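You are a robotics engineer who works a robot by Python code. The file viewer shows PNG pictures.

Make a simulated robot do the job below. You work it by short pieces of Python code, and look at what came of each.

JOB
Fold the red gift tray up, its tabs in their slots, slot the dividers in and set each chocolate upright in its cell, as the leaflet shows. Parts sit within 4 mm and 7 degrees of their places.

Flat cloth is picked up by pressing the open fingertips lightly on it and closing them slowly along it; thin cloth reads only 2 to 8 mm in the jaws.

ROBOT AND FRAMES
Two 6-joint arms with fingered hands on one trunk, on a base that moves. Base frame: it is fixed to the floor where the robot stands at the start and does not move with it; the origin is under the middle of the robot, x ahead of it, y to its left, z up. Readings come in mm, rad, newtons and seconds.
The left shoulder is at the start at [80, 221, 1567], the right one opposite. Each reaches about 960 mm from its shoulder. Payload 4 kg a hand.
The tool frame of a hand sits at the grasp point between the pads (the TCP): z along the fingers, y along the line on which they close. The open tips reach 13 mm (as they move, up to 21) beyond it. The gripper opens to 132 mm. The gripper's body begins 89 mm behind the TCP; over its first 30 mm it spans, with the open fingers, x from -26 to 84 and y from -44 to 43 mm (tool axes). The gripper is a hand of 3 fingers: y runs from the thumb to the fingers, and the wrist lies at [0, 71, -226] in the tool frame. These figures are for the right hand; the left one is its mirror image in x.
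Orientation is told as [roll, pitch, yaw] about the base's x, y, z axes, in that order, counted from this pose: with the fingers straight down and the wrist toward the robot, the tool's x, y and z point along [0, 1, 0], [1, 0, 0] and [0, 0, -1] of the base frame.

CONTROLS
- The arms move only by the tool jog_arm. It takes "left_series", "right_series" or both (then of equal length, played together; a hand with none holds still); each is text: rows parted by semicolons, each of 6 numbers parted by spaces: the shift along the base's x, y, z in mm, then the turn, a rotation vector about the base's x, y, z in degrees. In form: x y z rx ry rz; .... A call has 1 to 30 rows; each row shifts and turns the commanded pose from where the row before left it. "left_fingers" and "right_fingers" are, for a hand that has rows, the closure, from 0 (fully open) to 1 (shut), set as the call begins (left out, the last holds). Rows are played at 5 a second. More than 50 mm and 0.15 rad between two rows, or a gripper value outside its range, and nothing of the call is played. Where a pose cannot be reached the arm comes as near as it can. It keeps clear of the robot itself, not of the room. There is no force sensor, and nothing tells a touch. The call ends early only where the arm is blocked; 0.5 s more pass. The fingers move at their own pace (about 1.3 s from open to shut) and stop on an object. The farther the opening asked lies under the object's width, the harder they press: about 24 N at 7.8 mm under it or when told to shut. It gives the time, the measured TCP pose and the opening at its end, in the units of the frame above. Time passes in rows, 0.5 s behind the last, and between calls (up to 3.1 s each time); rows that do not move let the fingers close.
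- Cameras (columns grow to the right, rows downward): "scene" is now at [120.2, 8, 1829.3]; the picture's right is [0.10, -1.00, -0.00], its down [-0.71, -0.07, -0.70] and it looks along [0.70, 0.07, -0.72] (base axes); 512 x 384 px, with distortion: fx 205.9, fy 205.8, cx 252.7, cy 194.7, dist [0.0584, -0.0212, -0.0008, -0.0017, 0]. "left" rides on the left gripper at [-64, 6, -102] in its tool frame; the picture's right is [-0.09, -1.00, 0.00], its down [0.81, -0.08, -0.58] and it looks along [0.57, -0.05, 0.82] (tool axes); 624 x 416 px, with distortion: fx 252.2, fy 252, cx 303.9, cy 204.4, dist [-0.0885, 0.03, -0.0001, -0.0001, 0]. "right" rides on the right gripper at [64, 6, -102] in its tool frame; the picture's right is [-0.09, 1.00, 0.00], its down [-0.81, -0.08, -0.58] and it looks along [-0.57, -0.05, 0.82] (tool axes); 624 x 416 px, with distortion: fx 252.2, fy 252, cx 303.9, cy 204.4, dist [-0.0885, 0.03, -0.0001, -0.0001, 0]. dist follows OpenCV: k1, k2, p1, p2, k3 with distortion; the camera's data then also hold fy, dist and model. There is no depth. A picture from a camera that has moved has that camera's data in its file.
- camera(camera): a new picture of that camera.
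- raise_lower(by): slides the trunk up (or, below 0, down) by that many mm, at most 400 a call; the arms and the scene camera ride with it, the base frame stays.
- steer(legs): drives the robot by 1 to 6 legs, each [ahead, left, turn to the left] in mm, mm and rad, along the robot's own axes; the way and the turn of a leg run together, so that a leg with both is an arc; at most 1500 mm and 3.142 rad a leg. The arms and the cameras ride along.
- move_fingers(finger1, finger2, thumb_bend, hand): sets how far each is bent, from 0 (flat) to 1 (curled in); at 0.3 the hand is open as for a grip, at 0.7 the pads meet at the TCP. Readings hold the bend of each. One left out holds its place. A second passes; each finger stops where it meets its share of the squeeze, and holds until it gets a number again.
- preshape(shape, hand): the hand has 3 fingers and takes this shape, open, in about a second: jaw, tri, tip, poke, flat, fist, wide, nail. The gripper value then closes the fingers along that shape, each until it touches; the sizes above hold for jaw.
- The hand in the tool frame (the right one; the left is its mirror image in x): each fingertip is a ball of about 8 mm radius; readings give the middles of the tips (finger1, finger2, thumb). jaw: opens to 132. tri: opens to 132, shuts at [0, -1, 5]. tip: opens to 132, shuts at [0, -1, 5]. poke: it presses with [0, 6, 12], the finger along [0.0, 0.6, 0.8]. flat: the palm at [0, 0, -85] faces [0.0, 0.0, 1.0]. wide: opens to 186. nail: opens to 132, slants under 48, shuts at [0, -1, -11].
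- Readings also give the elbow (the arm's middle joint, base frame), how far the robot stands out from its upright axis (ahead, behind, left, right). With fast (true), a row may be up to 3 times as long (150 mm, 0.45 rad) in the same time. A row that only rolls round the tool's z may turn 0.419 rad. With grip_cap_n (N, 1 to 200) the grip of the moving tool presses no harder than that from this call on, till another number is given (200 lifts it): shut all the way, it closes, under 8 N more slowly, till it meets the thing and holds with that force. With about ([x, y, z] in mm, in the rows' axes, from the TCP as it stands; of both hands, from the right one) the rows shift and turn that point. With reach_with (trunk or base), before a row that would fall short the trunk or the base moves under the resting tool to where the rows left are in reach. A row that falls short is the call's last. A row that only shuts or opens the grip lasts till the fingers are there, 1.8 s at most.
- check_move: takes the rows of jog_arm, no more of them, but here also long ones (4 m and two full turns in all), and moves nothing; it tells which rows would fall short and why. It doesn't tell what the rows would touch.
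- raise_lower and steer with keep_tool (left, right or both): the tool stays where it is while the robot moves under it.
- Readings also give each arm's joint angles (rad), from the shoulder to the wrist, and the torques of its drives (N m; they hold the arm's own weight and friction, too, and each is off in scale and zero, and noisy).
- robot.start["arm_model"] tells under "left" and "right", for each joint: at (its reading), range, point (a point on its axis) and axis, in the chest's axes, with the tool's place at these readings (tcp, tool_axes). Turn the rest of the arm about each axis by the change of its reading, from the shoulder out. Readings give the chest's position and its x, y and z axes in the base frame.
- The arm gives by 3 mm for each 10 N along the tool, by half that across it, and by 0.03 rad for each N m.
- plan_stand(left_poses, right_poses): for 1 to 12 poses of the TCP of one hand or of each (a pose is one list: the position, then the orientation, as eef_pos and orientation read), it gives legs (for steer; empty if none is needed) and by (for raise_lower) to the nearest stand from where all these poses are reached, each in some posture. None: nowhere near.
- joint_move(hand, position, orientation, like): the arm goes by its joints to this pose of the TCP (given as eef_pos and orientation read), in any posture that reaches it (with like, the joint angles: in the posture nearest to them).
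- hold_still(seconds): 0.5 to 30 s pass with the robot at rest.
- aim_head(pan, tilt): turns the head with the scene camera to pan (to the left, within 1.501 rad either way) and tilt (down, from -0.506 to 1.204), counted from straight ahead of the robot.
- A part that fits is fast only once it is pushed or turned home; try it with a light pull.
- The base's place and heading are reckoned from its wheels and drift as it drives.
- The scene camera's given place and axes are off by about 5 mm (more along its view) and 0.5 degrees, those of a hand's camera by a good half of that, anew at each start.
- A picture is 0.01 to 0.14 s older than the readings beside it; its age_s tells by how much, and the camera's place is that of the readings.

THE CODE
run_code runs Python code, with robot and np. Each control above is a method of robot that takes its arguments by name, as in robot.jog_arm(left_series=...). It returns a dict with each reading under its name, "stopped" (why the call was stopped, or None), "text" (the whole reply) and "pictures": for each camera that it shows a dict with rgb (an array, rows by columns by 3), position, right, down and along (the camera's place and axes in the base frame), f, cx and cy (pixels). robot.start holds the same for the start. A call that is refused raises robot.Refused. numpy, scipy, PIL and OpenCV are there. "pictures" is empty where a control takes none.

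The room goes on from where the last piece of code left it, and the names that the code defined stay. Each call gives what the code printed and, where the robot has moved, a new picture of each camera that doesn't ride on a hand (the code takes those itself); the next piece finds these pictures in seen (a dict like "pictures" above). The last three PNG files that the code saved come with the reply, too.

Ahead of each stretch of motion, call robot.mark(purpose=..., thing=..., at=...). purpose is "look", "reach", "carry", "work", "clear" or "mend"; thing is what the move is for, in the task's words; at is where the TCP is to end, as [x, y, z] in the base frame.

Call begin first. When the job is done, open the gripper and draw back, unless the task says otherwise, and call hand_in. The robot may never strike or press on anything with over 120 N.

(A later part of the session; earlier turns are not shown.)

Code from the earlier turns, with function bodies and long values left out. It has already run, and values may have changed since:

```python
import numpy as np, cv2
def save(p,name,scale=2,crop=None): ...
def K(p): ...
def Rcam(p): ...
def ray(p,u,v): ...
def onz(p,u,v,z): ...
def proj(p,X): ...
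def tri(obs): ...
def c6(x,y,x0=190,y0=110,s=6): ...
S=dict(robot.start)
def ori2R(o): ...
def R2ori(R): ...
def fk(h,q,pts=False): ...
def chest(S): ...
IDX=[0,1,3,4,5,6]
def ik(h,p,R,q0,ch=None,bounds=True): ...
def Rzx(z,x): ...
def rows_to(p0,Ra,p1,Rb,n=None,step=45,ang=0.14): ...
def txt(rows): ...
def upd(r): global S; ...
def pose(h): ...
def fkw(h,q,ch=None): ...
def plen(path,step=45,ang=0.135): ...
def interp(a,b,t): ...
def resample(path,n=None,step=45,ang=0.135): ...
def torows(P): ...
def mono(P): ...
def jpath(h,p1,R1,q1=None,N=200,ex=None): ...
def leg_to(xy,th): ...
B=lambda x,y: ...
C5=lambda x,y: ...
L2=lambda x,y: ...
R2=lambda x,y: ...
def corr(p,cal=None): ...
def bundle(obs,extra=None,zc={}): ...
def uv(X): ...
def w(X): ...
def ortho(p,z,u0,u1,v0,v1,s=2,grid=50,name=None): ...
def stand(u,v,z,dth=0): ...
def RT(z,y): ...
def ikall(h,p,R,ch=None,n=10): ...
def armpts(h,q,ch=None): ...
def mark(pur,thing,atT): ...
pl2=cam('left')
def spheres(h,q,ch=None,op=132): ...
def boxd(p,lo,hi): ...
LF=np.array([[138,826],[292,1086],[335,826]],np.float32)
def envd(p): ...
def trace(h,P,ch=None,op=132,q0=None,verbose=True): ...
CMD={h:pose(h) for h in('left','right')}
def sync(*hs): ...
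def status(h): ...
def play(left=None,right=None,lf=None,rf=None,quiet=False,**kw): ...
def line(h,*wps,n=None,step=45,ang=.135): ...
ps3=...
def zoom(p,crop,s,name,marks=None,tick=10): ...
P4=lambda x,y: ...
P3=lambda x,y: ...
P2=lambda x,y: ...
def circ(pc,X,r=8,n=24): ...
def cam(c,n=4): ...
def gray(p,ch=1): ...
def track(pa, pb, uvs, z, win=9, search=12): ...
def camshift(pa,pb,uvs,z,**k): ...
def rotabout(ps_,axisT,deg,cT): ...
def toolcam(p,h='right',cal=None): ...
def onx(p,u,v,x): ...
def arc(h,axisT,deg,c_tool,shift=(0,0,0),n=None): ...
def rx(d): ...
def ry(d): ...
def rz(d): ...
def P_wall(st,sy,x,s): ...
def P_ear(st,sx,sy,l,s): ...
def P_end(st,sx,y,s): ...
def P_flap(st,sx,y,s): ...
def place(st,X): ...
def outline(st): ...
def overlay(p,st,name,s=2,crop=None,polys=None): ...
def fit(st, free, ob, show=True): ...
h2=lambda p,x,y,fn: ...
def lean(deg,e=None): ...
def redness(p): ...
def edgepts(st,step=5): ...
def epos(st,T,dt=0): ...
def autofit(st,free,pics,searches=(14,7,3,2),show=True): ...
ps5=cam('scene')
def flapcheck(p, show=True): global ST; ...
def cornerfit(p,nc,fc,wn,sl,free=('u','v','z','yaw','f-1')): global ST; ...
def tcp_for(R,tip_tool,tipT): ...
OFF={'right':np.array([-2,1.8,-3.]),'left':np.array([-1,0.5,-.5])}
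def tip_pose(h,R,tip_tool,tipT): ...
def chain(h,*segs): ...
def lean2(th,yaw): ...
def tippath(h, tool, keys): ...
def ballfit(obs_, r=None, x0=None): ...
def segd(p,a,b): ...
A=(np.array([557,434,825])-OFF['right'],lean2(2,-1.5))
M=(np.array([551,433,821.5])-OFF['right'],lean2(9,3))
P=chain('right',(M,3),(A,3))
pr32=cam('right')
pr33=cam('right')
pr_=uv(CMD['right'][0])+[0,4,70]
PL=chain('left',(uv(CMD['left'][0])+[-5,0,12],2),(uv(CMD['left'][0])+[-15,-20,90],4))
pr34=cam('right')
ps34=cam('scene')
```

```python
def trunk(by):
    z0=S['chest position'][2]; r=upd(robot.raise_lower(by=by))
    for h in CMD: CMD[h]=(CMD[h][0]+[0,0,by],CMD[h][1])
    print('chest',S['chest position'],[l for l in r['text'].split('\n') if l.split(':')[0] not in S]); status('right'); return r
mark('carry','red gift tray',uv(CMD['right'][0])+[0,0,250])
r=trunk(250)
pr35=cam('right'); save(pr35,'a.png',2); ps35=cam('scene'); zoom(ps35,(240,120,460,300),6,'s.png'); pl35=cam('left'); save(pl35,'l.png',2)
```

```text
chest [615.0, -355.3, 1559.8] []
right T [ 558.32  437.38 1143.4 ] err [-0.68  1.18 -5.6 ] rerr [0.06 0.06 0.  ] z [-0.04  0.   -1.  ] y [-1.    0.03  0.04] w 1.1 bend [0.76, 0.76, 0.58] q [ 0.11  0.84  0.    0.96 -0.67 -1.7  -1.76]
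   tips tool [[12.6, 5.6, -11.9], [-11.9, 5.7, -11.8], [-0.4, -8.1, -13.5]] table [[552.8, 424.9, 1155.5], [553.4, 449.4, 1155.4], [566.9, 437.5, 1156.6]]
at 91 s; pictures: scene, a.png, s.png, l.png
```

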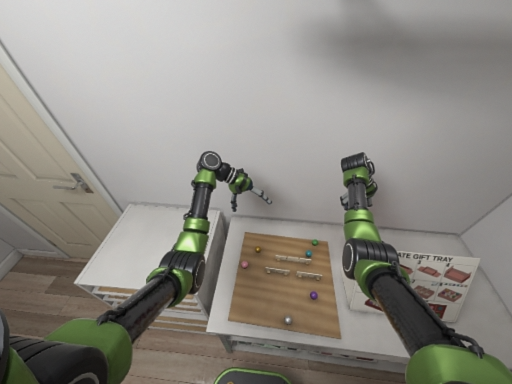

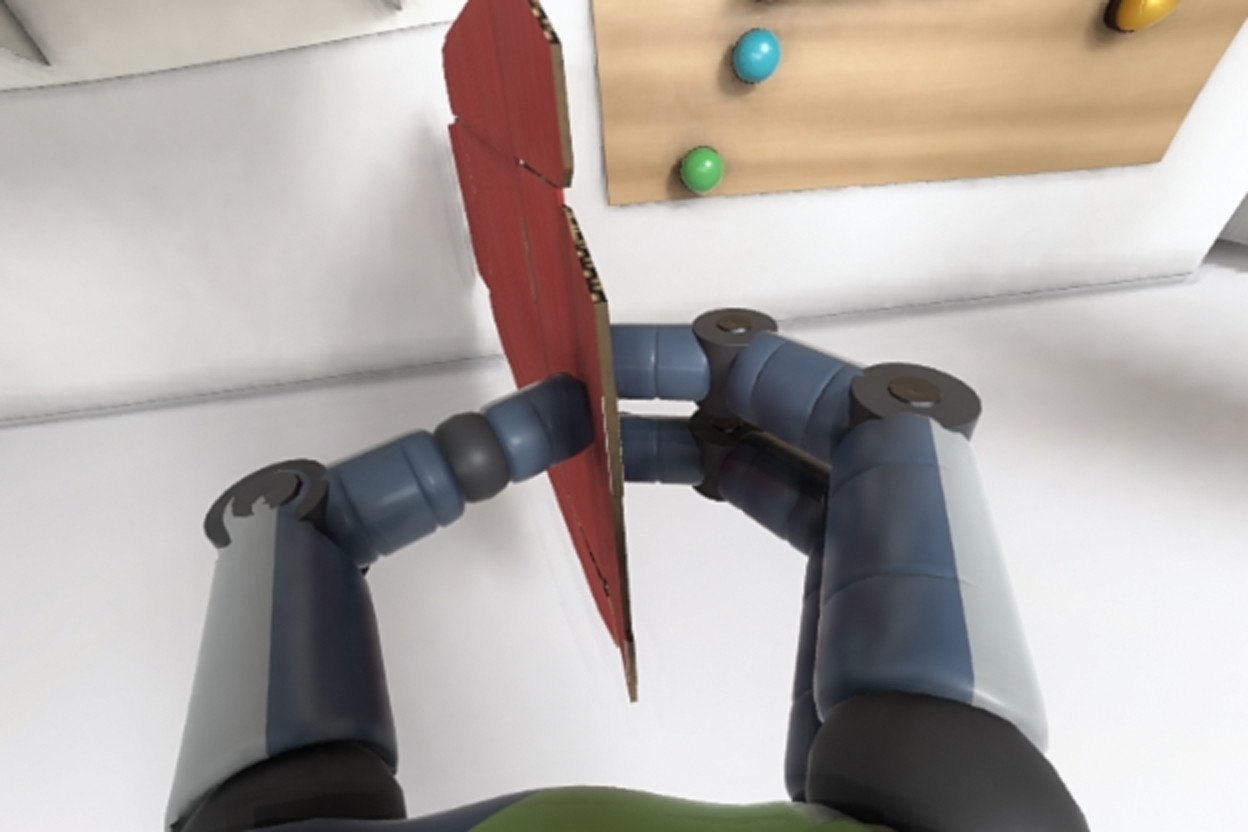

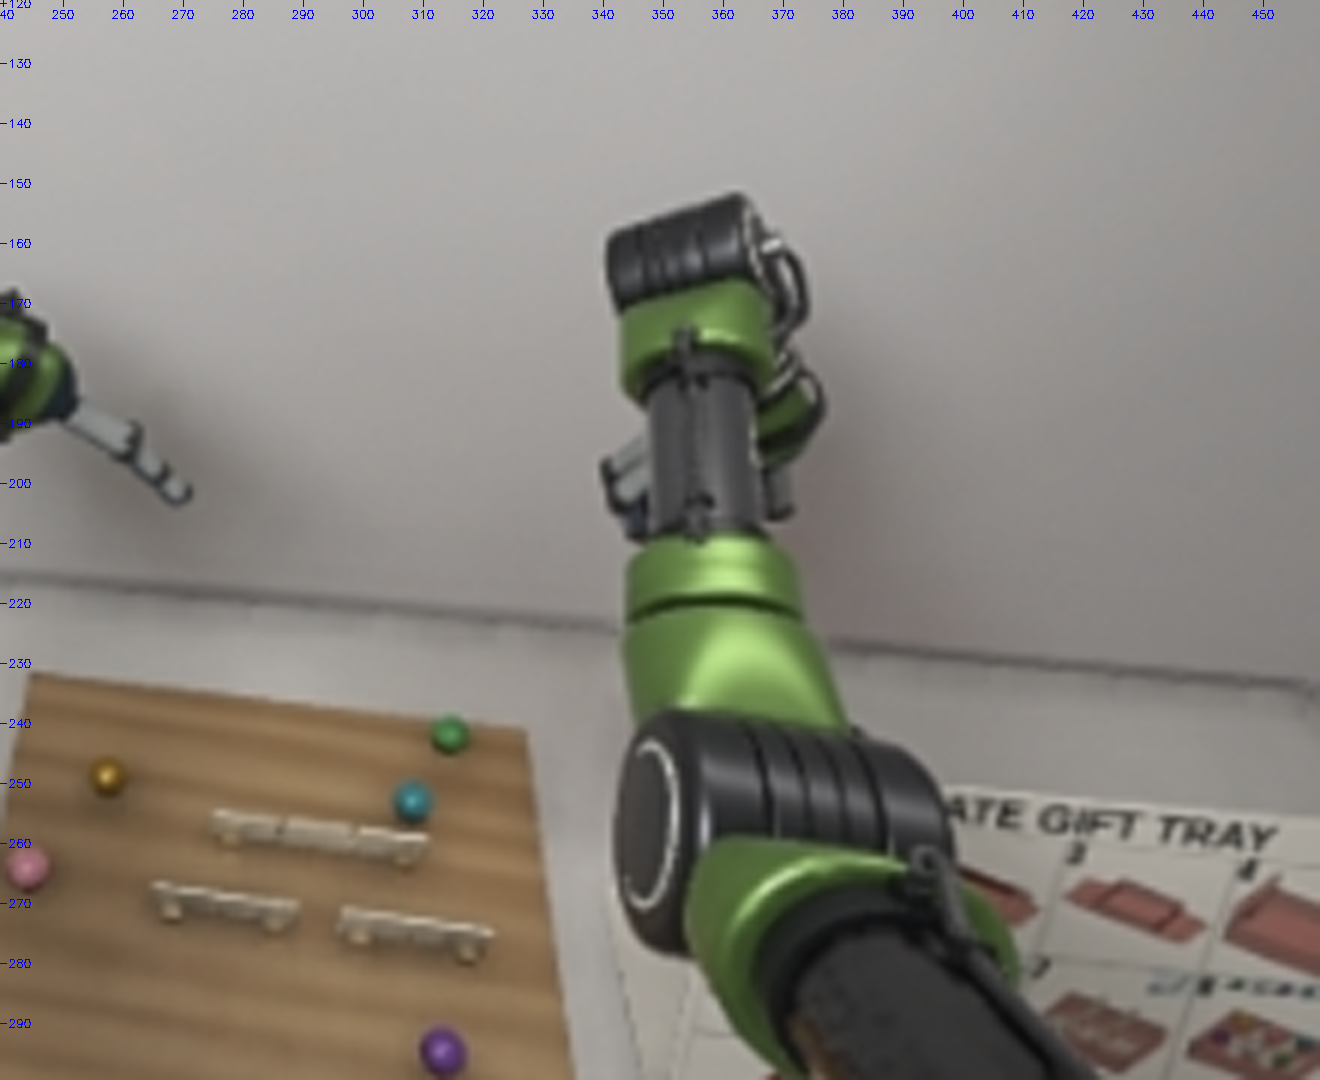

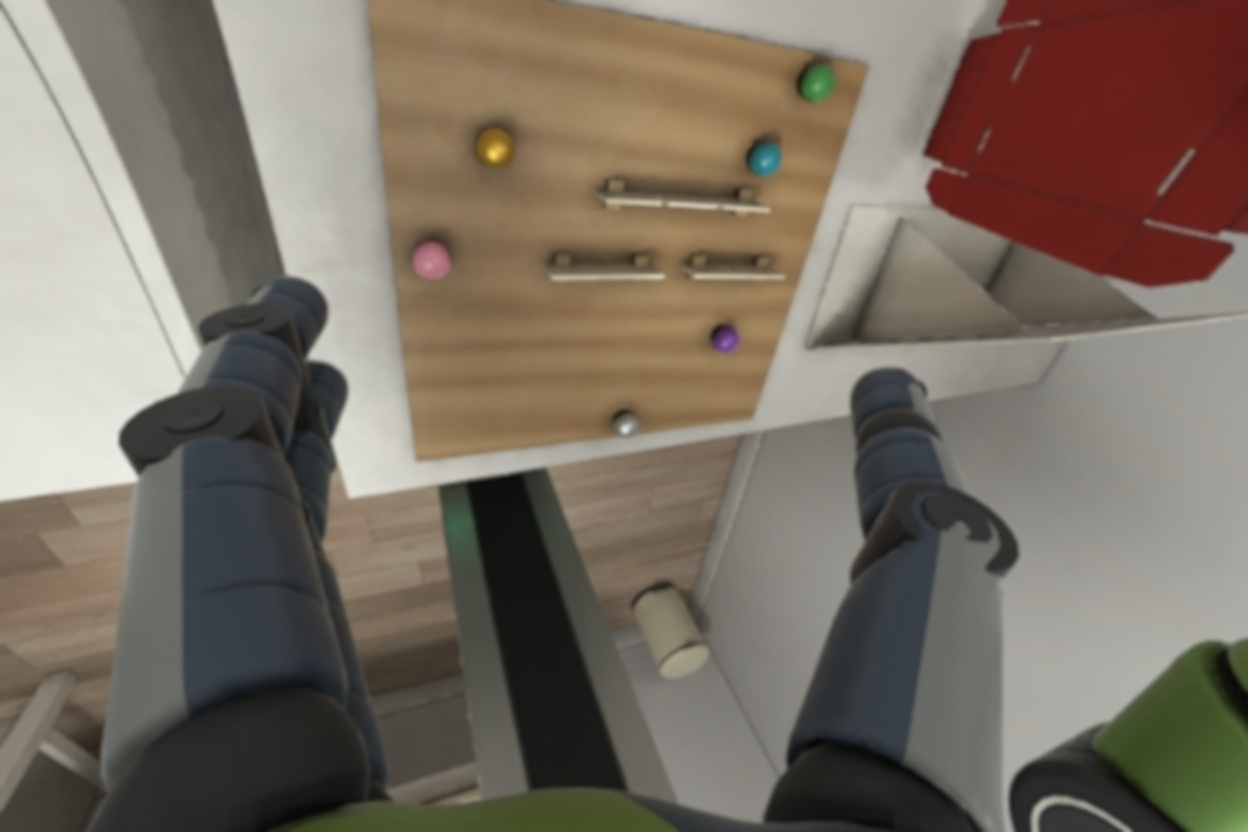

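```python
zoom(ps35,(60,190,260,340),7,'a.png'); zoom(ps5,(20,160,240,320),6,'b.png'); zoom(pl2,(0,120,330,416),4,'c.png')
```

```text
at 91 s; pictures: a.png, b.png, c.png
```

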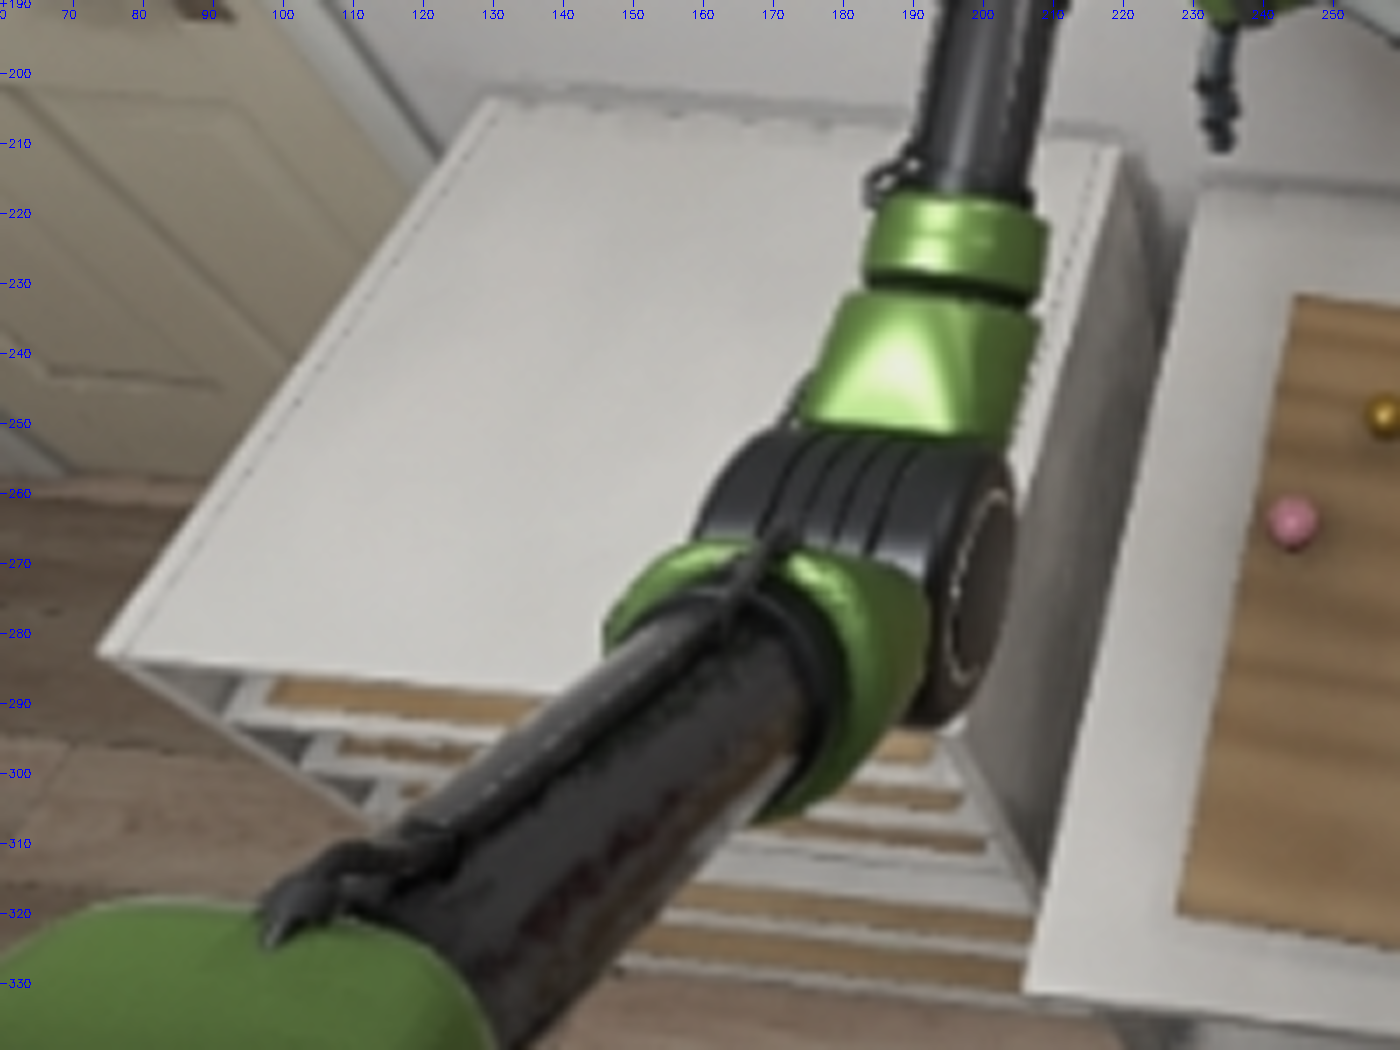

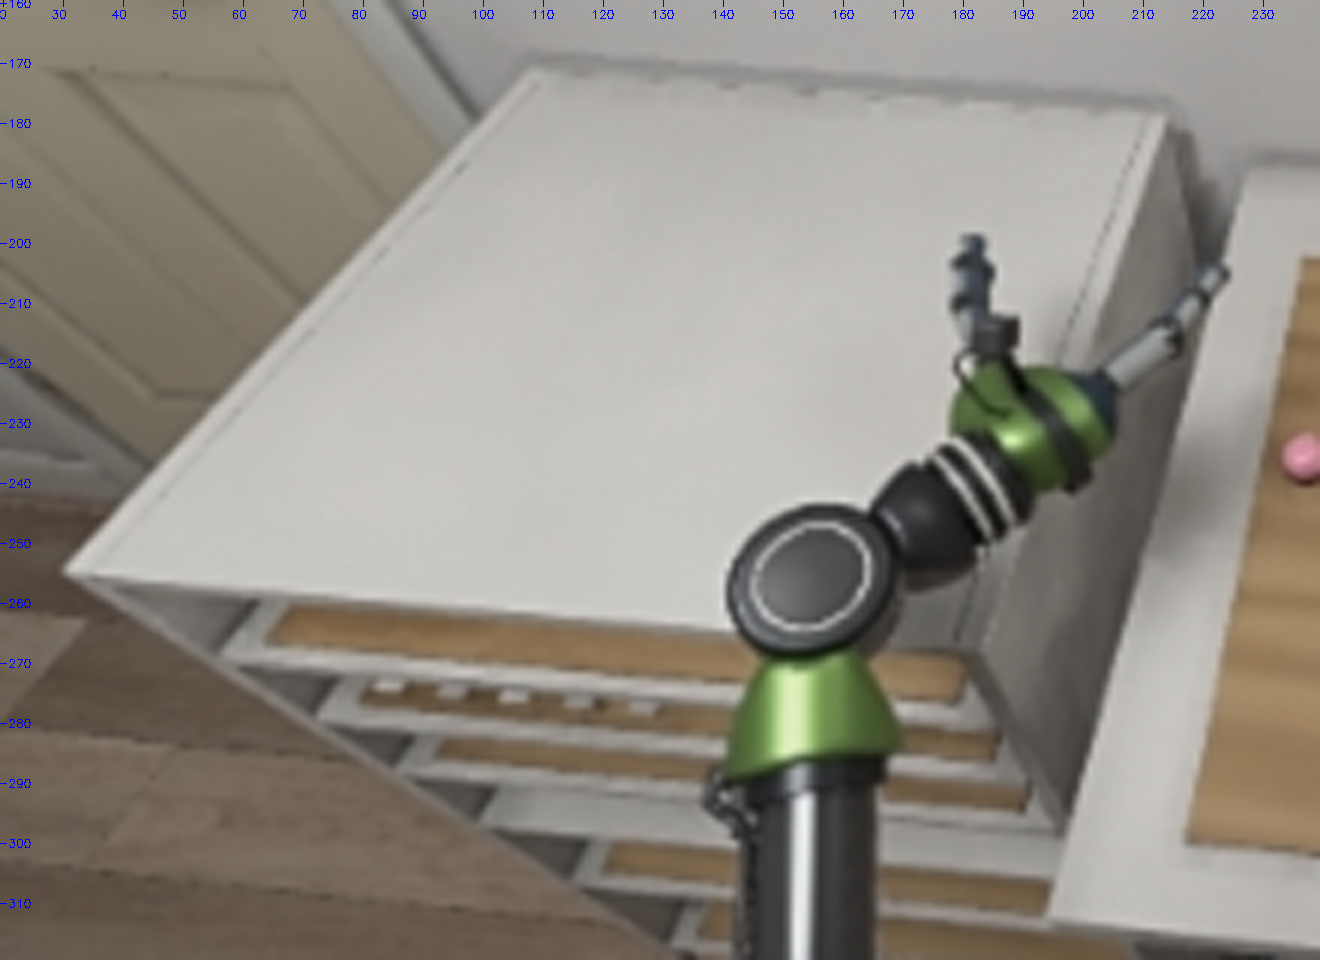

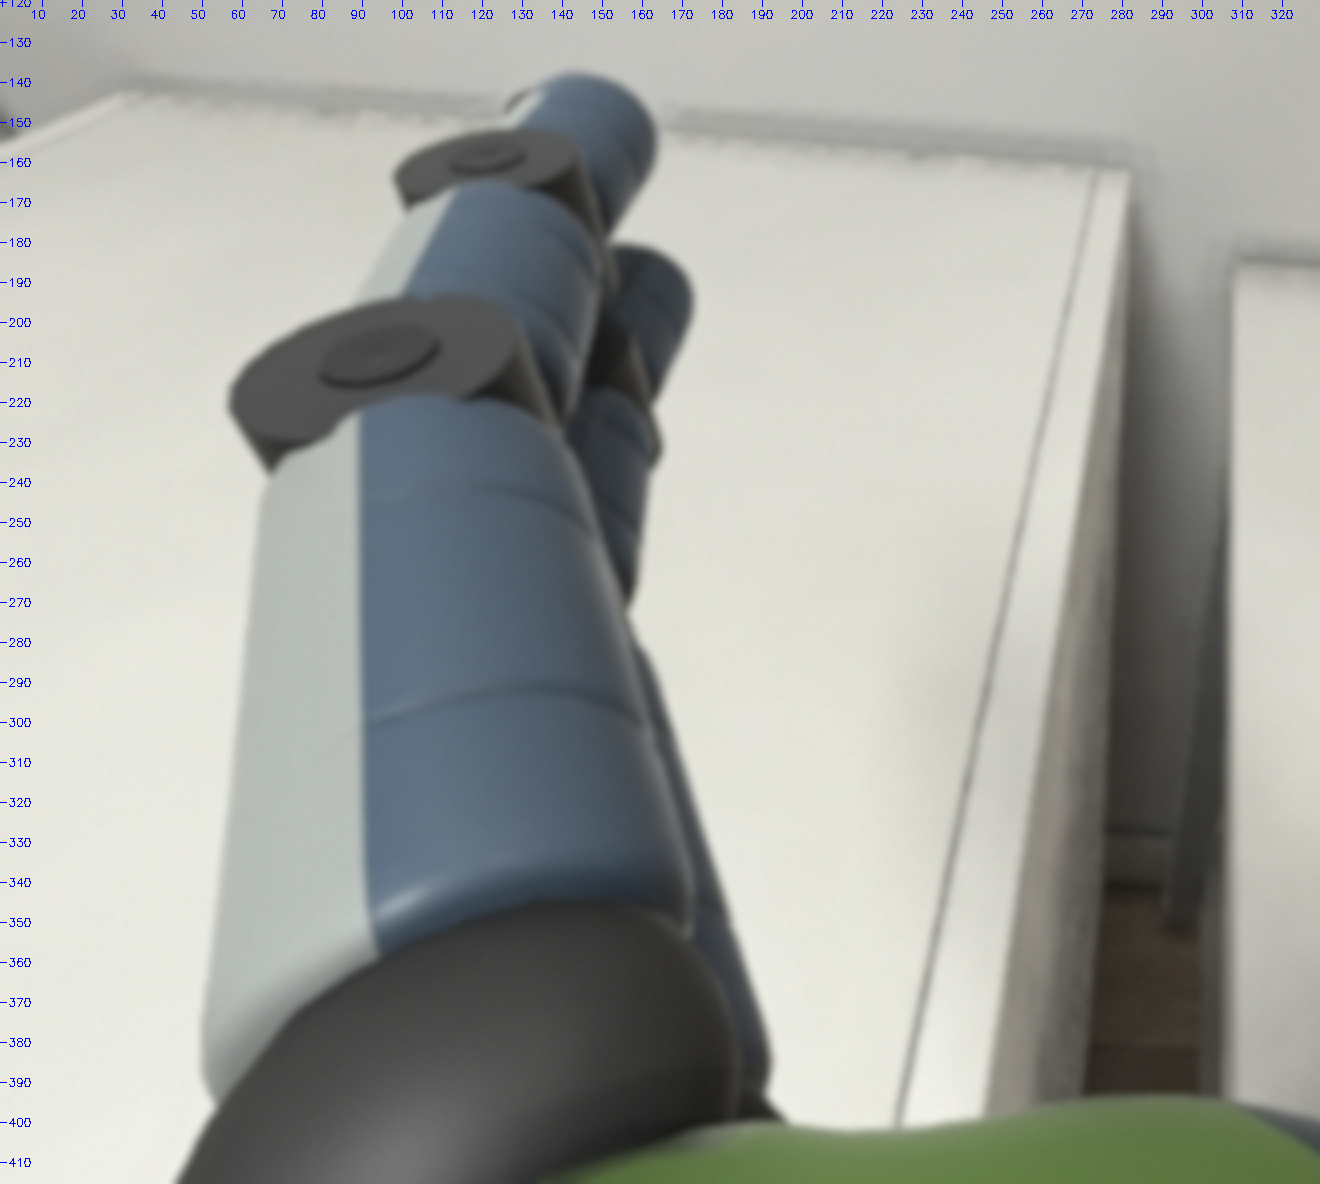

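```python
a7=lambda x,y:(corr(ps35),*c6(x,y,60,190,7)); b6=lambda x,y:(corr(ps5),*c6(x,y,20,160,6)); c4=lambda x,y:(corr(pl2),*c6(x,y,0,120,4))
for n,o in dict(FL=[a7(95,655),b6(63,574)],BR=[a7(1120,148),b6(1168,116),c4(1131,171)],BL=[a7(486,99),b6(528,66),c4(116,94)],FR=[b6(978,652),(corr(ps3),583/3-.33,879/3-.33)],tabFL=[a7(1024,993),b6(1048,918)]).items():
    X,e=tri(o);print(n,uv(X),e)
for z in(870,875,880): print(z,uv(onz(*b6(978,652),z)),uv(onz(*b6(63,574),z)),uv(onz(*c4(984,1110),z)),uv(onz(corr(pl35),190/2,375/2,z)),uv(onz(corr(pl35),5/2,501/2,z)))
```

```text
FL [-620.12  114.17  875.22] [0.0, 0.0]
BR [-69.84 575.08 883.07] [0.9, 0.9, 0.2]
BL [-619.23  578.53  880.26] [1.1, 2.2, 1.2]
FR [-86.86 127.71 842.14] [2.7, 2.7]
tabFL [ -5.46  -0.72 821.09] [0.8, 0.8]
870 [-73.8  117.82 870.  ] [-626.28  116.36  870.  ] [-69.45 167.31 870.  ] [-85.98 210.91 870.  ] [-249.53  108.7   870.  ]
875 [-71.83 115.73 875.  ] [-620.38  114.29  875.  ] [-68.94 166.16 875.  ] [-83.78 213.62 875.  ] [-245.39  112.62  875.  ]
880 [-69.86 113.65 880.  ] [-614.48  112.21  880.  ] [-68.42 165.01 880.  ] [-81.58 216.33 880.  ] [-241.25  116.55  880.  ]
at 91 s; pictures: none, as the robot has not moved
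```

```python
r=upd(robot.preshape(shape='poke',hand='left')); status('left')
pl36=cam('left'); save(pl36,'l.png',2); ps36=cam('scene'); zoom(ps36,(190,140,290,230),10,'s.png')
```

```text
left T [ 140.41  373.88 1198.6 ] err [ 0.58  1.88 -1.41] rerr [ 0.05 -0.05  0.07] z [ 0.34  0.   -0.94] y [-0.94 -0.   -0.34] w 0.2 bend [0.74, 0.74, 0.71] q [-0.02  0.64  0.    1.36  1.08 -1.77  1.95]
   tips tool [[-11.8, 13.6, -20.9], [12.0, 14.6, -21.5], [-0.3, 26.5, -12.9]] table [[120.5, 385.6, 1213.6], [119.3, 361.8, 1213.8], [111.1, 374.1, 1201.6]]
at 93 s; pictures: scene, l.png, s.png
```

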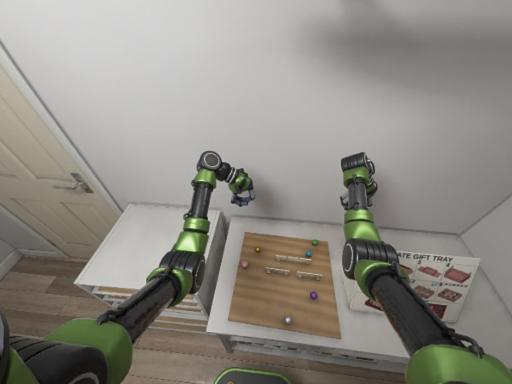

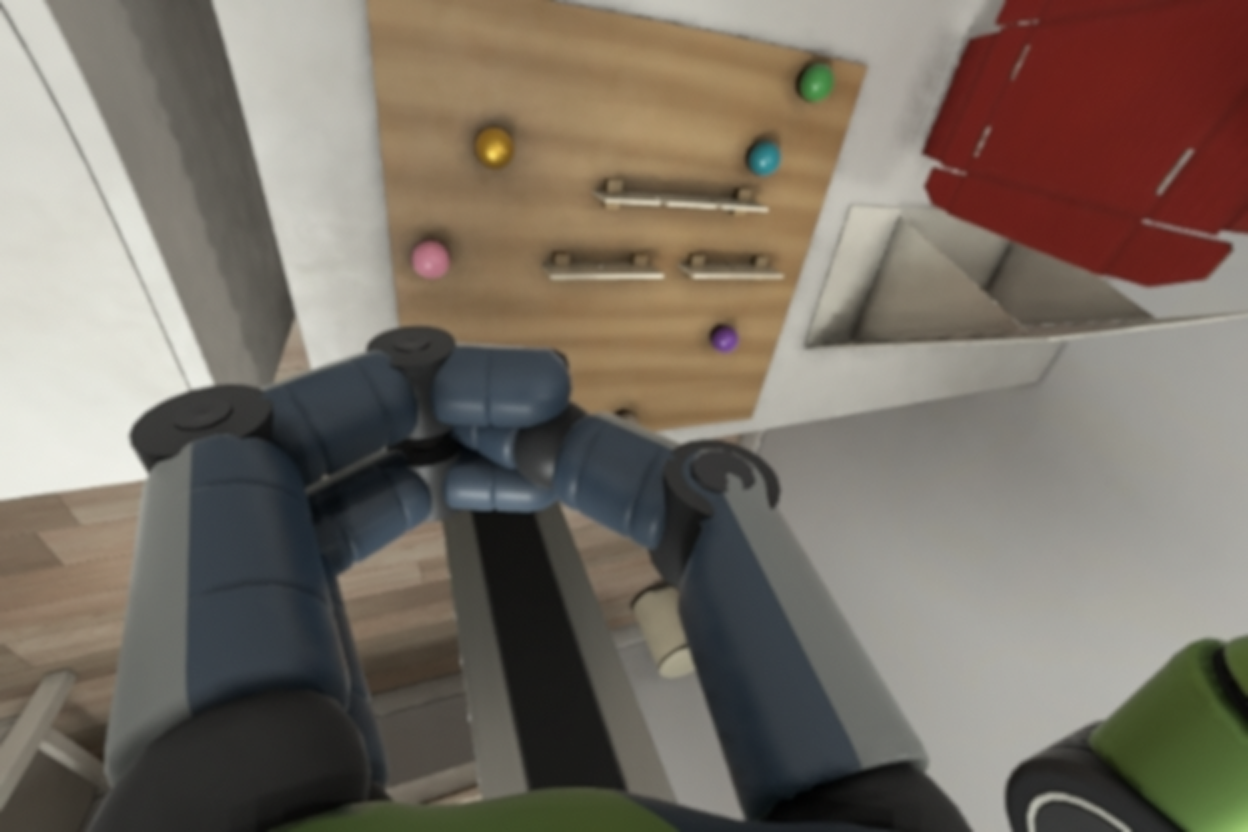

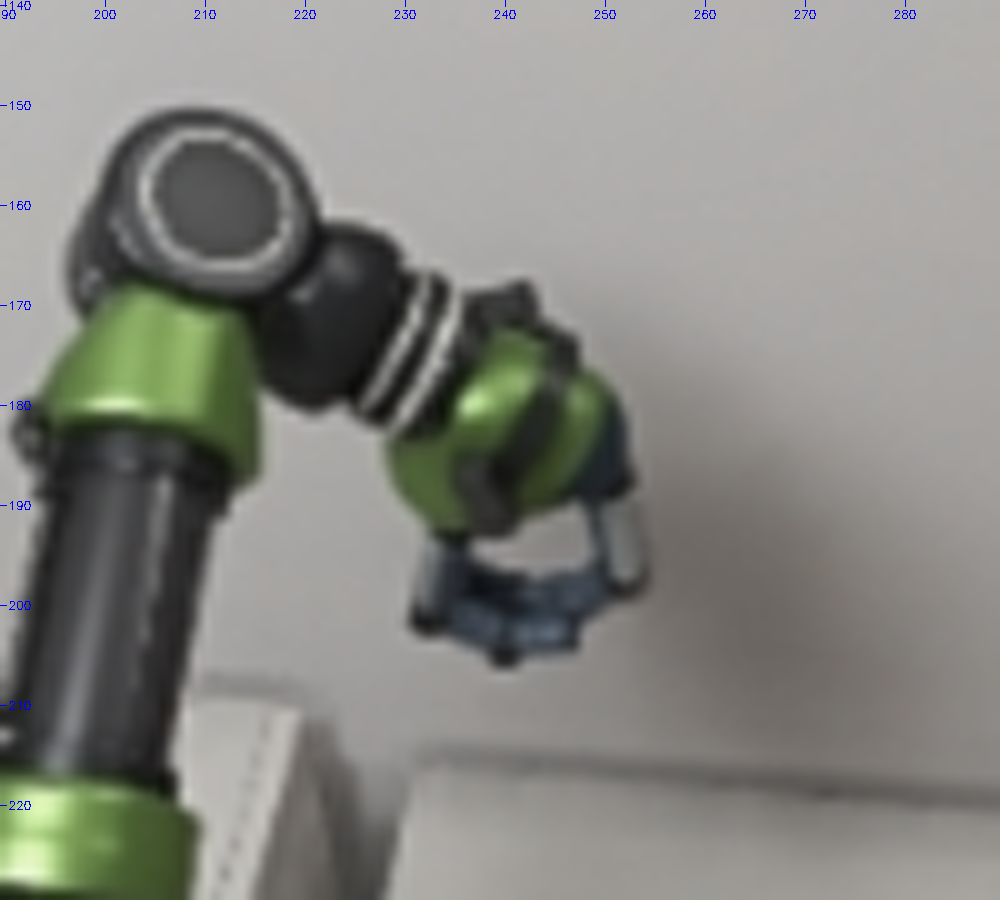

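```python
r=upd(robot.hold_still(seconds=1)); status('left'); print(r['text'][-300:])
pl36=cam('left'); zoom(pl36,(50,140,480,416),3,'l.png')
```

```text
left T [ 140.41  373.88 1198.7 ] err [ 0.58  1.88 -1.31] rerr [ 0.05 -0.05  0.07] z [ 0.34  0.   -0.94] y [-0.94 -0.   -0.34] w 0.2 bend [0.75, 0.75, 0.77] q [-0.02  0.64  0.    1.36  1.08 -1.77  1.95]
   tips tool [[-11.1, 15.1, -22.9], [12.8, 15.1, -22.9], [0.0, 27.0, -14.8]] table [[118.4, 384.9, 1215.0], [118.4, 361.0, 1215.0], [110.0, 373.8, 1203.3]]
, 1336.9]
trunk travel left (down, up): [-812.0, 28.0]
robot x, y, heading: [610.8, -360.0, 1.075]
stands out: [774.0, 290.0, 293.0, 424.0]
chest position: [615.3, -354.9, 1559.8]
chest axes: [[0.4751, 0.8799, -0.0039], [-0.8799, 0.4751, 0.0003], [0.0021, 0.0032, 1.0]]
head pan, tilt: [0.094, 0.792]
at 94 s; pictures: scene, l.png
```

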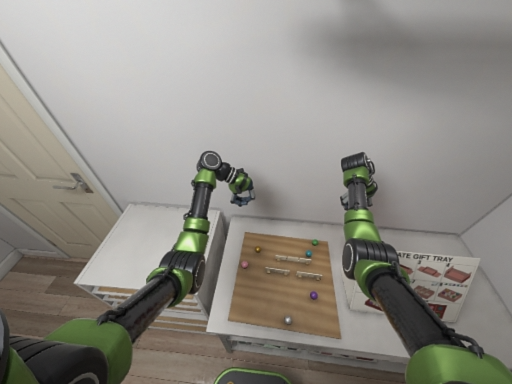

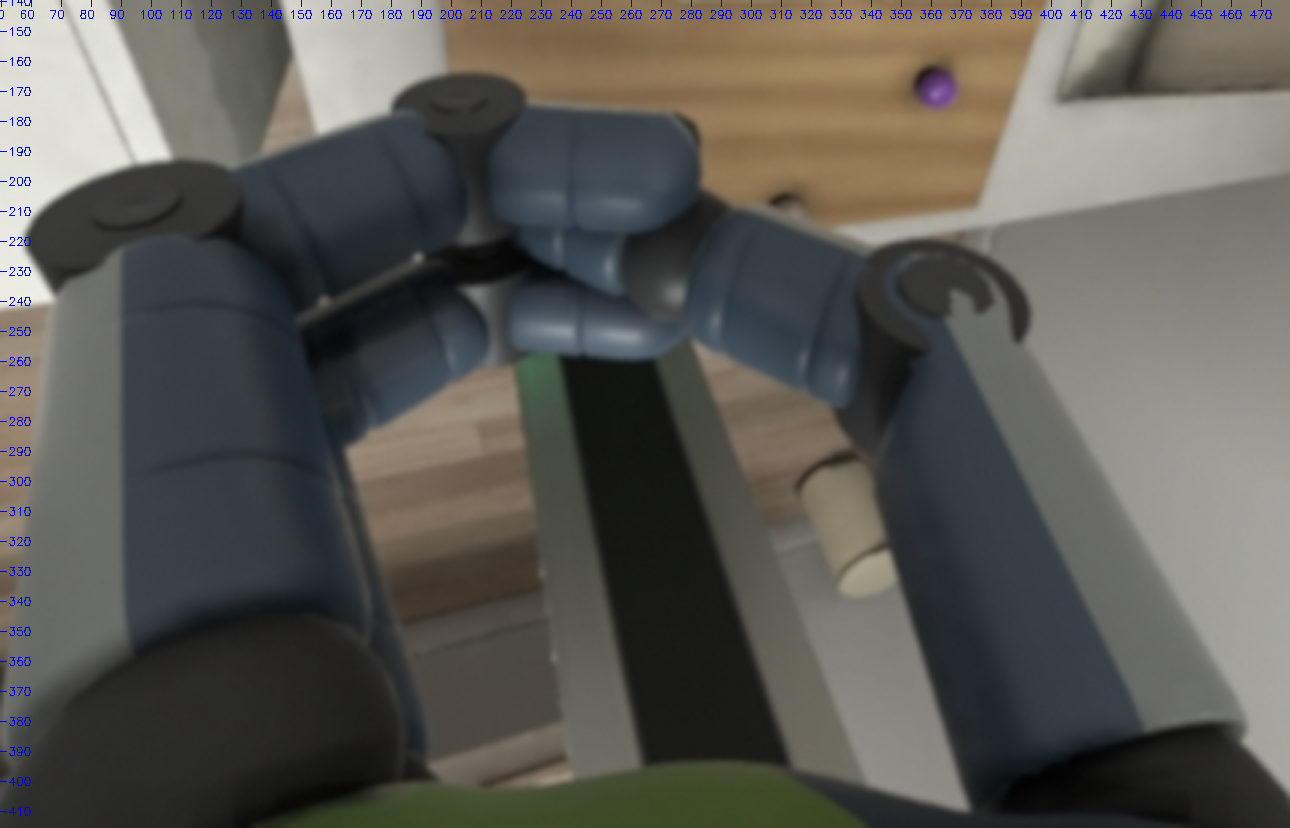

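```python
ZC=879.; CORN=np.array([-69.5,114,0]); ex=np.array([1,-1,0])/2**.5; ey=np.array([1,1,0])/2**.5; CEN=CORN-102*ex+[0,0,ZC]
def HR(out_deg,lean_deg):
    # hand with its finger side (tool y) toward out_deg (table frame), leaning that way by lean_deg
    o=np.array([np.cos(np.radians(out_deg)),np.sin(np.radians(out_deg)),0]); t=np.radians(lean_deg); up=np.array([0,0,1.])
    return RT(-np.cos(t)*up-np.sin(t)*o,np.cos(t)*o-np.sin(t)*up)
def T_(X,Y,Z): return CEN+X*ex+Y*ey+[0,0,Z]
keys={'lay1':('right',[-200,400,1195],HR(192,0),[-.3,.9,0,1,-.7,-1.7,-1.9]),'lay2':('right',T_(-146,-15,5),HR(135,0),[-.5,.5,0,1,-.7,-1.7,-1.0]),
'Bpush':('right',T_(50,100,-10),HR(20,35),None),'Bend':('right',T_(30,55,25),HR(20,35),None),'Lhold':('left',T_(0,-10,13),HR(180,20),None),
'Apush':('left',T_(50,-100,-10),HR(205,35),None),'Rhold':('right',T_(0,10,13),HR(0,20),None),'Eflat':('right',T_(150,0,-10),HR(-45,35),None),'Eflat2':('right',T_(90,0,25),HR(-45,0),None),
'Eflap':('left',T_(-170,0,15),HR(150,30),None),'Eflap2':('left',T_(-90,0,25),HR(135,0),None)}
seed={'right':[.2,.4,0,1.2,.8,-1.5,1.3],'left':[.2,.4,0,1.2,1,-1.5,1.5]}
seed['right']=[.2,.4,0,1.2,1,-1.5,1.3]
for ru,rv,hd in[(-200,-290,0),(-130,-290,0),(-130,-300,10)]:
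  for z in(1560,1430):
    ch=stand(ru,rv,z,hd); print(ru,rv,hd,z)
    for k,(h,p,R,q0) in keys.items():
        q,e=ik(h,w(p),R,q0 or seed[h],ch); print('   ',k,q[IDX],round(e))
```

```text
-200 -290 0 1560
    lay1 [-0.45  0.93  0.89 -0.73 -1.92 -1.56] 0
    lay2 [-0.54  0.84  0.21 -0.15 -1.65 -0.21] 45
    Bpush [ 0.23  0.65  0.21  0.97 -1.76  0.7 ] 23
    Bend [ 0.15  0.46  0.61  1.08 -1.86  0.94] 0
    Lhold [-0.32  0.13  1.21  1.09 -1.18  1.52] 0
    Apush [-0.34 -0.29  1.43  1.64 -0.77  1.22] 0
    Rhold [-0.03  0.11  1.23  1.06 -1.44  1.39] 0
    Eflat [ 0.45 -0.4   1.51  1.47 -1.16  1.17] 0
    Eflat2 [-0.17 -0.24  1.75  0.47 -0.97  2.37] 0
    Eflap [-0.02  0.76  0.21  0.98 -1.65  0.8 ] 55
    Eflap2 [-0.31  0.51  0.8   0.61 -1.66  1.05] 0
-200 -290 0 1430
    lay1 [-0.45  1.15  0.82 -0.78 -2.01 -1.7 ] 27
    lay2 [-0.54  0.9   0.42 -0.17 -2.01 -0.26] 6
    Bpush [ 0.22  0.38  1.03  1.18 -2.01  1.25] 24
    Bend [ 0.14  0.27  1.31  1.28 -2.01  1.45] 15
    Lhold [-0.32  0.08  1.66  0.99 -1.39  1.88] 0
    Apush [-0.34 -0.41  1.92  1.26 -0.81  1.74] 0
    Rhold [-0.03  0.06  1.68  1.05 -1.63  1.73] 0
    Eflat [ 0.45 -0.54  2.    1.33 -1.22  1.55] 0
    Eflat2 [-0.17 -0.23  2.12  0.39 -1.32  2.54] 0
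    Eflap [-0.01  0.77  0.5   1.06 -1.92  1.09] 0
    Eflap2 [-0.31  0.44  1.3   0.68 -2.    1.31] 0
-130 -290 0 1560
    lay1 [-0.54  1.12  0.52 -0.68 -1.84 -1.36] 0
    lay2 [-0.63  0.86  0.21 -0.1  -1.63 -0.13] 71
    Bpush [ 0.1   0.63  0.21  1.07 -1.68  0.75] 17
    Bend [ 0.01  0.43  0.66  1.17 -1.76  1.02] 0
    Lhold [-0.15  0.08  1.27  1.08 -1.34  1.45] 0
    Apush [-0.02 -0.32  1.45  1.51 -1.05  1.21] 0
    Rhold [-0.2   0.14  1.2   1.09 -1.29  1.47] 0
    Eflat [ 0.04 -0.44  1.53  1.67 -0.79  1.15] 0
    Eflat2 [-0.4  -0.18  1.7   0.32 -0.89  2.63] 0
    Eflap [ 0.1   0.77  0.21  0.9  -1.73  0.75] 56
    Eflap2 [-0.18  0.44  0.92  0.57 -1.77  0.97] 0
-130 -290 0 1430
    lay1 [-0.54  1.27  0.58 -0.74 -2.01 -1.52] 9
    lay2 [-0.63  1.02  0.21 -0.1  -1.89 -0.15] 18
    Bpush [ 0.1   0.35  1.09  1.23 -1.97  1.32] 0
    Bend [ 0.01  0.27  1.31  1.3  -1.92  1.49] 0
    Lhold [-0.15  0.04  1.71  1.03 -1.53  1.8 ] 0
    Apush [-0.02 -0.44  1.94  1.31 -1.11  1.62] 0
    Rhold [-0.2   0.08  1.65  1.02 -1.48  1.82] 0
    Eflat [ 0.04 -0.58  2.02  1.33 -0.82  1.64] 0
    Eflat2 [-0.4  -0.17  2.07  0.26 -1.25  2.75] 0
    Eflap [ 0.1   0.8   0.44  0.99 -2.    1.  ] 0
    Eflap2 [-0.2   0.38  1.35  0.65 -2.01  1.21] 27
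-130 -300 10 1560
    lay1 [-0.37  0.94  0.88 -0.72 -1.98 -1.48] 0
    lay2 [-0.46  0.84  0.21 -0.09 -1.65 -0.13] 50
    Bpush [ 0.32  0.61  0.21  1.04 -1.72  0.72] 3
    Bend [ 0.22  0.32  0.85  1.16 -1.81  1.07] 0
    Lhold [-0.33  0.24  1.07  1.09 -1.31  1.41] 0
    Apush [-0.23 -0.2   1.35  1.51 -1.02  1.24] 0
    Rhold [ 0.    0.05  1.31  1.08 -1.32  1.47] 0
    Eflat [ 0.35 -0.5   1.56  1.62 -0.91  1.13] 0
    Eflat2 [-0.2  -0.27  1.77  0.34 -0.88  2.6 ] 0
    Eflap [-0.1   0.8   0.21  0.92 -1.68  0.77] 86
    Eflap2 [-0.36  0.71  0.44  0.56 -1.6   0.86] 0
-130 -300 10 1430
    lay1 [-0.36  1.27  0.57 -0.74 -2.01 -1.54] 38
    lay2 [-0.46  0.91  0.4  -0.1  -2.01 -0.16] 2
    Bpush [ 0.31  0.27  1.21  1.23 -2.01  1.35] 3
    Bend [ 0.22  0.19  1.42  1.31 -1.96  1.51] 0
    Lhold [-0.33  0.17  1.54  1.03 -1.51  1.77] 0
    Apush [-0.23 -0.31  1.85  1.29 -1.09  1.68] 0
    Rhold [ 0.    0.01  1.74  1.03 -1.52  1.81] 0
    Eflat [ 0.35 -0.65  2.05  1.37 -0.94  1.55] 0
    Eflat2 [-0.2  -0.26  2.15  0.27 -1.25  2.73] 0
    Eflap [-0.1   0.95  0.21  0.96 -1.87  0.92] 29
    Eflap2 [-0.36  0.55  1.11  0.63 -2.01  1.15] 6
at 94 s; pictures: none, as the robot has not moved
```

```python
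def envd(p):
    d2=max(0,-cv2.pointPolygonTest(LF,(float(p[1]),float(p[2])),True)); du=max(0,587-p[0],p[0]-1009)
    return {'leaflet':np.hypot(d2,du),'table':boxd(p,[0,0,0],[1260,585,826]),'cab':boxd(p,[-620,114,0],[-69,600,879]),'wall':588-p[1],'div':boxd(p,[215,245,826],[490,362,862])}
ch=stand(-240,-290,1585)
wp=[([108,436,1203],181.5,-2),([-108,436,1195],183,12),([-115,430,1165],183,12),([-207,400,1117],183,12),([-255,365,1064],178,8),([-272,325,1010],168,4),([-268,295,1005],158,0)]
q=np.array(S['right_joint angles'])
for p,o,l in wp: q,e=ik('right',w(p),HR(o,l),q,ch); print(p,q[IDX],round(e))
for z in(1500,1470,1440):
  ch=stand(-240,-290,z)
  for o in(135,142): q,e=ik('right',w([-258,272,884]),HR(o,0),q,ch); print(z,o,q[IDX],round(e))
ch=stand(-240,-290,1585)
for p,o,l in[([-500,130,1090],215,20),([-520,200,1110],200,20),([-470,100,1100],215,25)]:
    q,e=ik('left',w(p),HR(o,l),S['left_joint angles'],ch); print(q[IDX],round(e),armpts('left',q,ch))
```

```text
[108, 436, 1203] [ 0.1   0.87  0.98 -0.67 -1.71 -1.84] 0
[-108, 436, 1195] [-0.31  0.97  0.7  -0.91 -1.83 -1.49] 0
[-115, 430, 1165] [-0.32  0.95  0.64 -0.89 -1.8  -1.42] 0
[-207, 400, 1117] [-0.46  1.1   0.21 -0.82 -1.71 -1.11] 5
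[-255, 365, 1064] [-0.53  1.04  0.21 -0.69 -1.71 -0.94] 15
[-272, 325, 1010] [-0.55  0.96  0.21 -0.53 -1.71 -0.74] 16
[-268, 295, 1005] [-0.53  1.03  0.03 -0.4  -1.66 -0.57] 3
1500 135 [-0.5   0.89  0.21 -0.19 -1.78 -0.26] 1
1500 142 [-0.51  0.93  0.13 -0.25 -1.72 -0.35] 0
1470 135 [-0.5   1.02  0.03 -0.19 -1.75 -0.26] 9
1470 142 [-0.51  1.01  0.03 -0.25 -1.73 -0.35] 11
1440 135 [-0.5   1.05  0.03 -0.19 -1.81 -0.27] 21
1440 142 [-0.51  1.05  0.03 -0.26 -1.79 -0.36] 23
[ 0.54 -0.19  2.07  1.05 -1.67  1.87] 0 [array([-460.8, -213.1, 1585.4]), array([-442.97, -241.08, 1209.94]), array([-617.57,   47.49, 1277.83])]
[ 0.49  0.1   1.81  1.11 -1.86  1.81] 0 [array([-460.8, -213.1, 1585.4]), array([-497.  , -143.95, 1216.65]), array([-654.92,  150.73, 1297.83])]
[ 0.56 -0.31  2.16  1.14 -1.65  1.84] 0 [array([-460.8, -213.1, 1585.4]), array([-418.78, -277.87, 1216.47]), array([-600.54,    8.42, 1274.6 ])]
at 94 s; pictures: none, as the robot has not moved
```

```python
ch=stand(-300,-240,1585); q=np.array(S['right_joint angles'])
for p,o,l in [([-72,427,1203],183,8),([-110,425,1165],183,12),([-207,390,1117],183,12),([-255,355,1064],178,8),([-272,320,1010],168,4),([-268,295,960],155,0),([-258,272,944],138,0)]:
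    q,e=ik('right',w(p),HR(o,l),q,ch); print(p,q[IDX],round(e))
r=upd(robot.preshape(shape='jaw',hand='left'))
mark('carry','red gift tray',[-72,427,1203])
r=trunk(25)
PR=chain('right',(([555,436,1208],HR(180,2)),2),(([490,425,1210],HR(182,6)),2),(([438,376,1210],HR(183,8)),3))
PL=line('left',([-10,130,1110],HR(205,20)),n=9); trace('left',PL); trace('right',PR,op=5)
c=robot.check_move(left_series=txt(torows(PL)),right_series=txt(torows(PR+PR[-1:]*2)));print(c['text'][:400])
```

```text
[-72, 427, 1203] [-0.16  0.67  1.31 -0.9  -1.92 -1.82] 0
[-110, 425, 1165] [-0.25  0.66  1.19 -0.95 -1.89 -1.68] 0
[-207, 390, 1117] [-0.42  0.64  1.08 -0.91 -1.95 -1.47] 0
[-255, 355, 1064] [-0.49  0.61  1.   -0.78 -1.98 -1.23] 0
[-272, 320, 1010] [-0.51  0.56  0.94 -0.61 -1.99 -0.97] 0
[-268, 295, 960] [-0.48  0.51  0.89 -0.44 -1.96 -0.71] 0
[-258, 272, 944] [-0.45  0.49  0.87 -0.27 -2.01 -0.43] 5
chest [616.2, -355.0, 1584.8] []
right T [ 558.94  437.72 1169.5 ] err [-0.06  1.52 -4.5 ] rerr [0.06 0.06 0.  ] z [-0.04  0.   -1.  ] y [-1.    0.03  0.04] w 0.3 bend [0.75, 0.76, 0.58] q [ 0.11  0.84  0.    0.96 -0.67 -1.7  -1.76]
   tips tool [[12.5, 6.6, -11.8], [-11.9, 5.7, -11.8], [-0.7, -7.1, -13.8]] table [[552.4, 425.4, 1181.5], [554.0, 449.7, 1181.5], [566.5, 438.2, 1183.0]]
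left ikerr 0.0 maxdq 0.14 q6 -1.77 -1.75 q7 1.9 2.04 {'leaflet': (409, 'finger', 0), 'table': (255, 'finger', 9), 'cab': (194, 'finger', 9), 'wall': (130, 'cam', 0), 'div': (314, 'finger', 8)}
right ikerr 0.0 maxdq 0.09 q6 -1.94 -1.7 q7 -1.84 -1.76 {'leaflet': (154, 'finger', 0), 'table': (336, 'finger', 0), 'cab': (573, 'upper', 7), 'wall': (98, 'fore', 0), 'div': (312, 'finger', 0)}
every row is in reach
left fingertips at the last pose, as now bent (base frame): [[557.0, 132.0, 1078.0], [554.0, 109.0, 1078.0], [694.0, 111.0, 1131.0]]
right fingertips at the last pose, as now bent (base frame): [[1120.0, 108.0, 1217.0], [1132.0, 129.0, 1218.0], [1138.0, 112.0, 1221.0]]
at 96 s; pictures: scene
```

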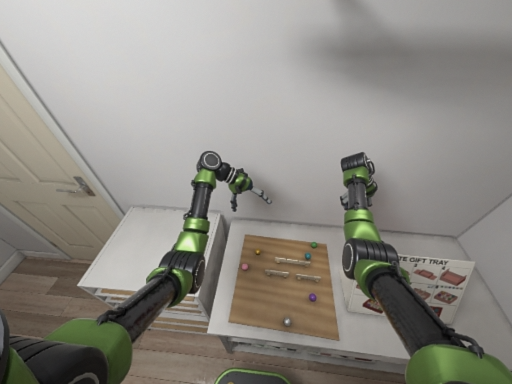

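```python
PR=chain('right',(([555,436,1208],HR(180,2)),2),(([490,428,1210],HR(182,6)),3),(([438,400,1210],HR(183,8)),4))
r=play(left=PL,right=PR,lf=1)
pr37=cam('right'); save(pr37,'a.png',2); ps37=cam('scene'); zoom(ps37,(200,120,420,300),6,'s.png')
```

```text
left T [ -10.69  129.57 1107.7 ] err [-0.69 -0.43 -2.3 ] rerr [-0.03  0.18 -0.01] z [ 0.31  0.14 -0.94] y [-0.85 -0.4  -0.34] w 41.9 bend [0.55, 0.55, 0.59] q [ 0.43 -0.17  0.    2.11  1.08 -1.75  1.89]
   tips tool [[-12.1, 32.5, 4.1], [12.4, 33.1, 4.4], [-0.6, -26.3, 4.9]] table [[-42.3, 128.2, 1092.8], [-32.3, 105.8, 1092.3], [13.0, 141.3, 1112.0]]
right T [ 437.78  400.96 1207.7 ] err [-0.22  0.96 -2.3 ] rerr [-0.01  0.21 -0.14] z [ 0.14  0.01 -0.99] y [-0.99 -0.05 -0.14] w 0.6 bend [0.75, 0.76, 0.58] q [-0.14  0.73  0.    1.23 -0.89 -1.9  -1.8 ]
   tips tool [[12.5, 6.6, -11.8], [-11.9, 5.7, -11.8], [-0.7, -7.1, -13.8]] table [[430.3, 388.1, 1218.5], [430.0, 412.5, 1218.6], [442.9, 401.9, 1222.3]]
at 100 s; pictures: scene, a.png, s.png
```

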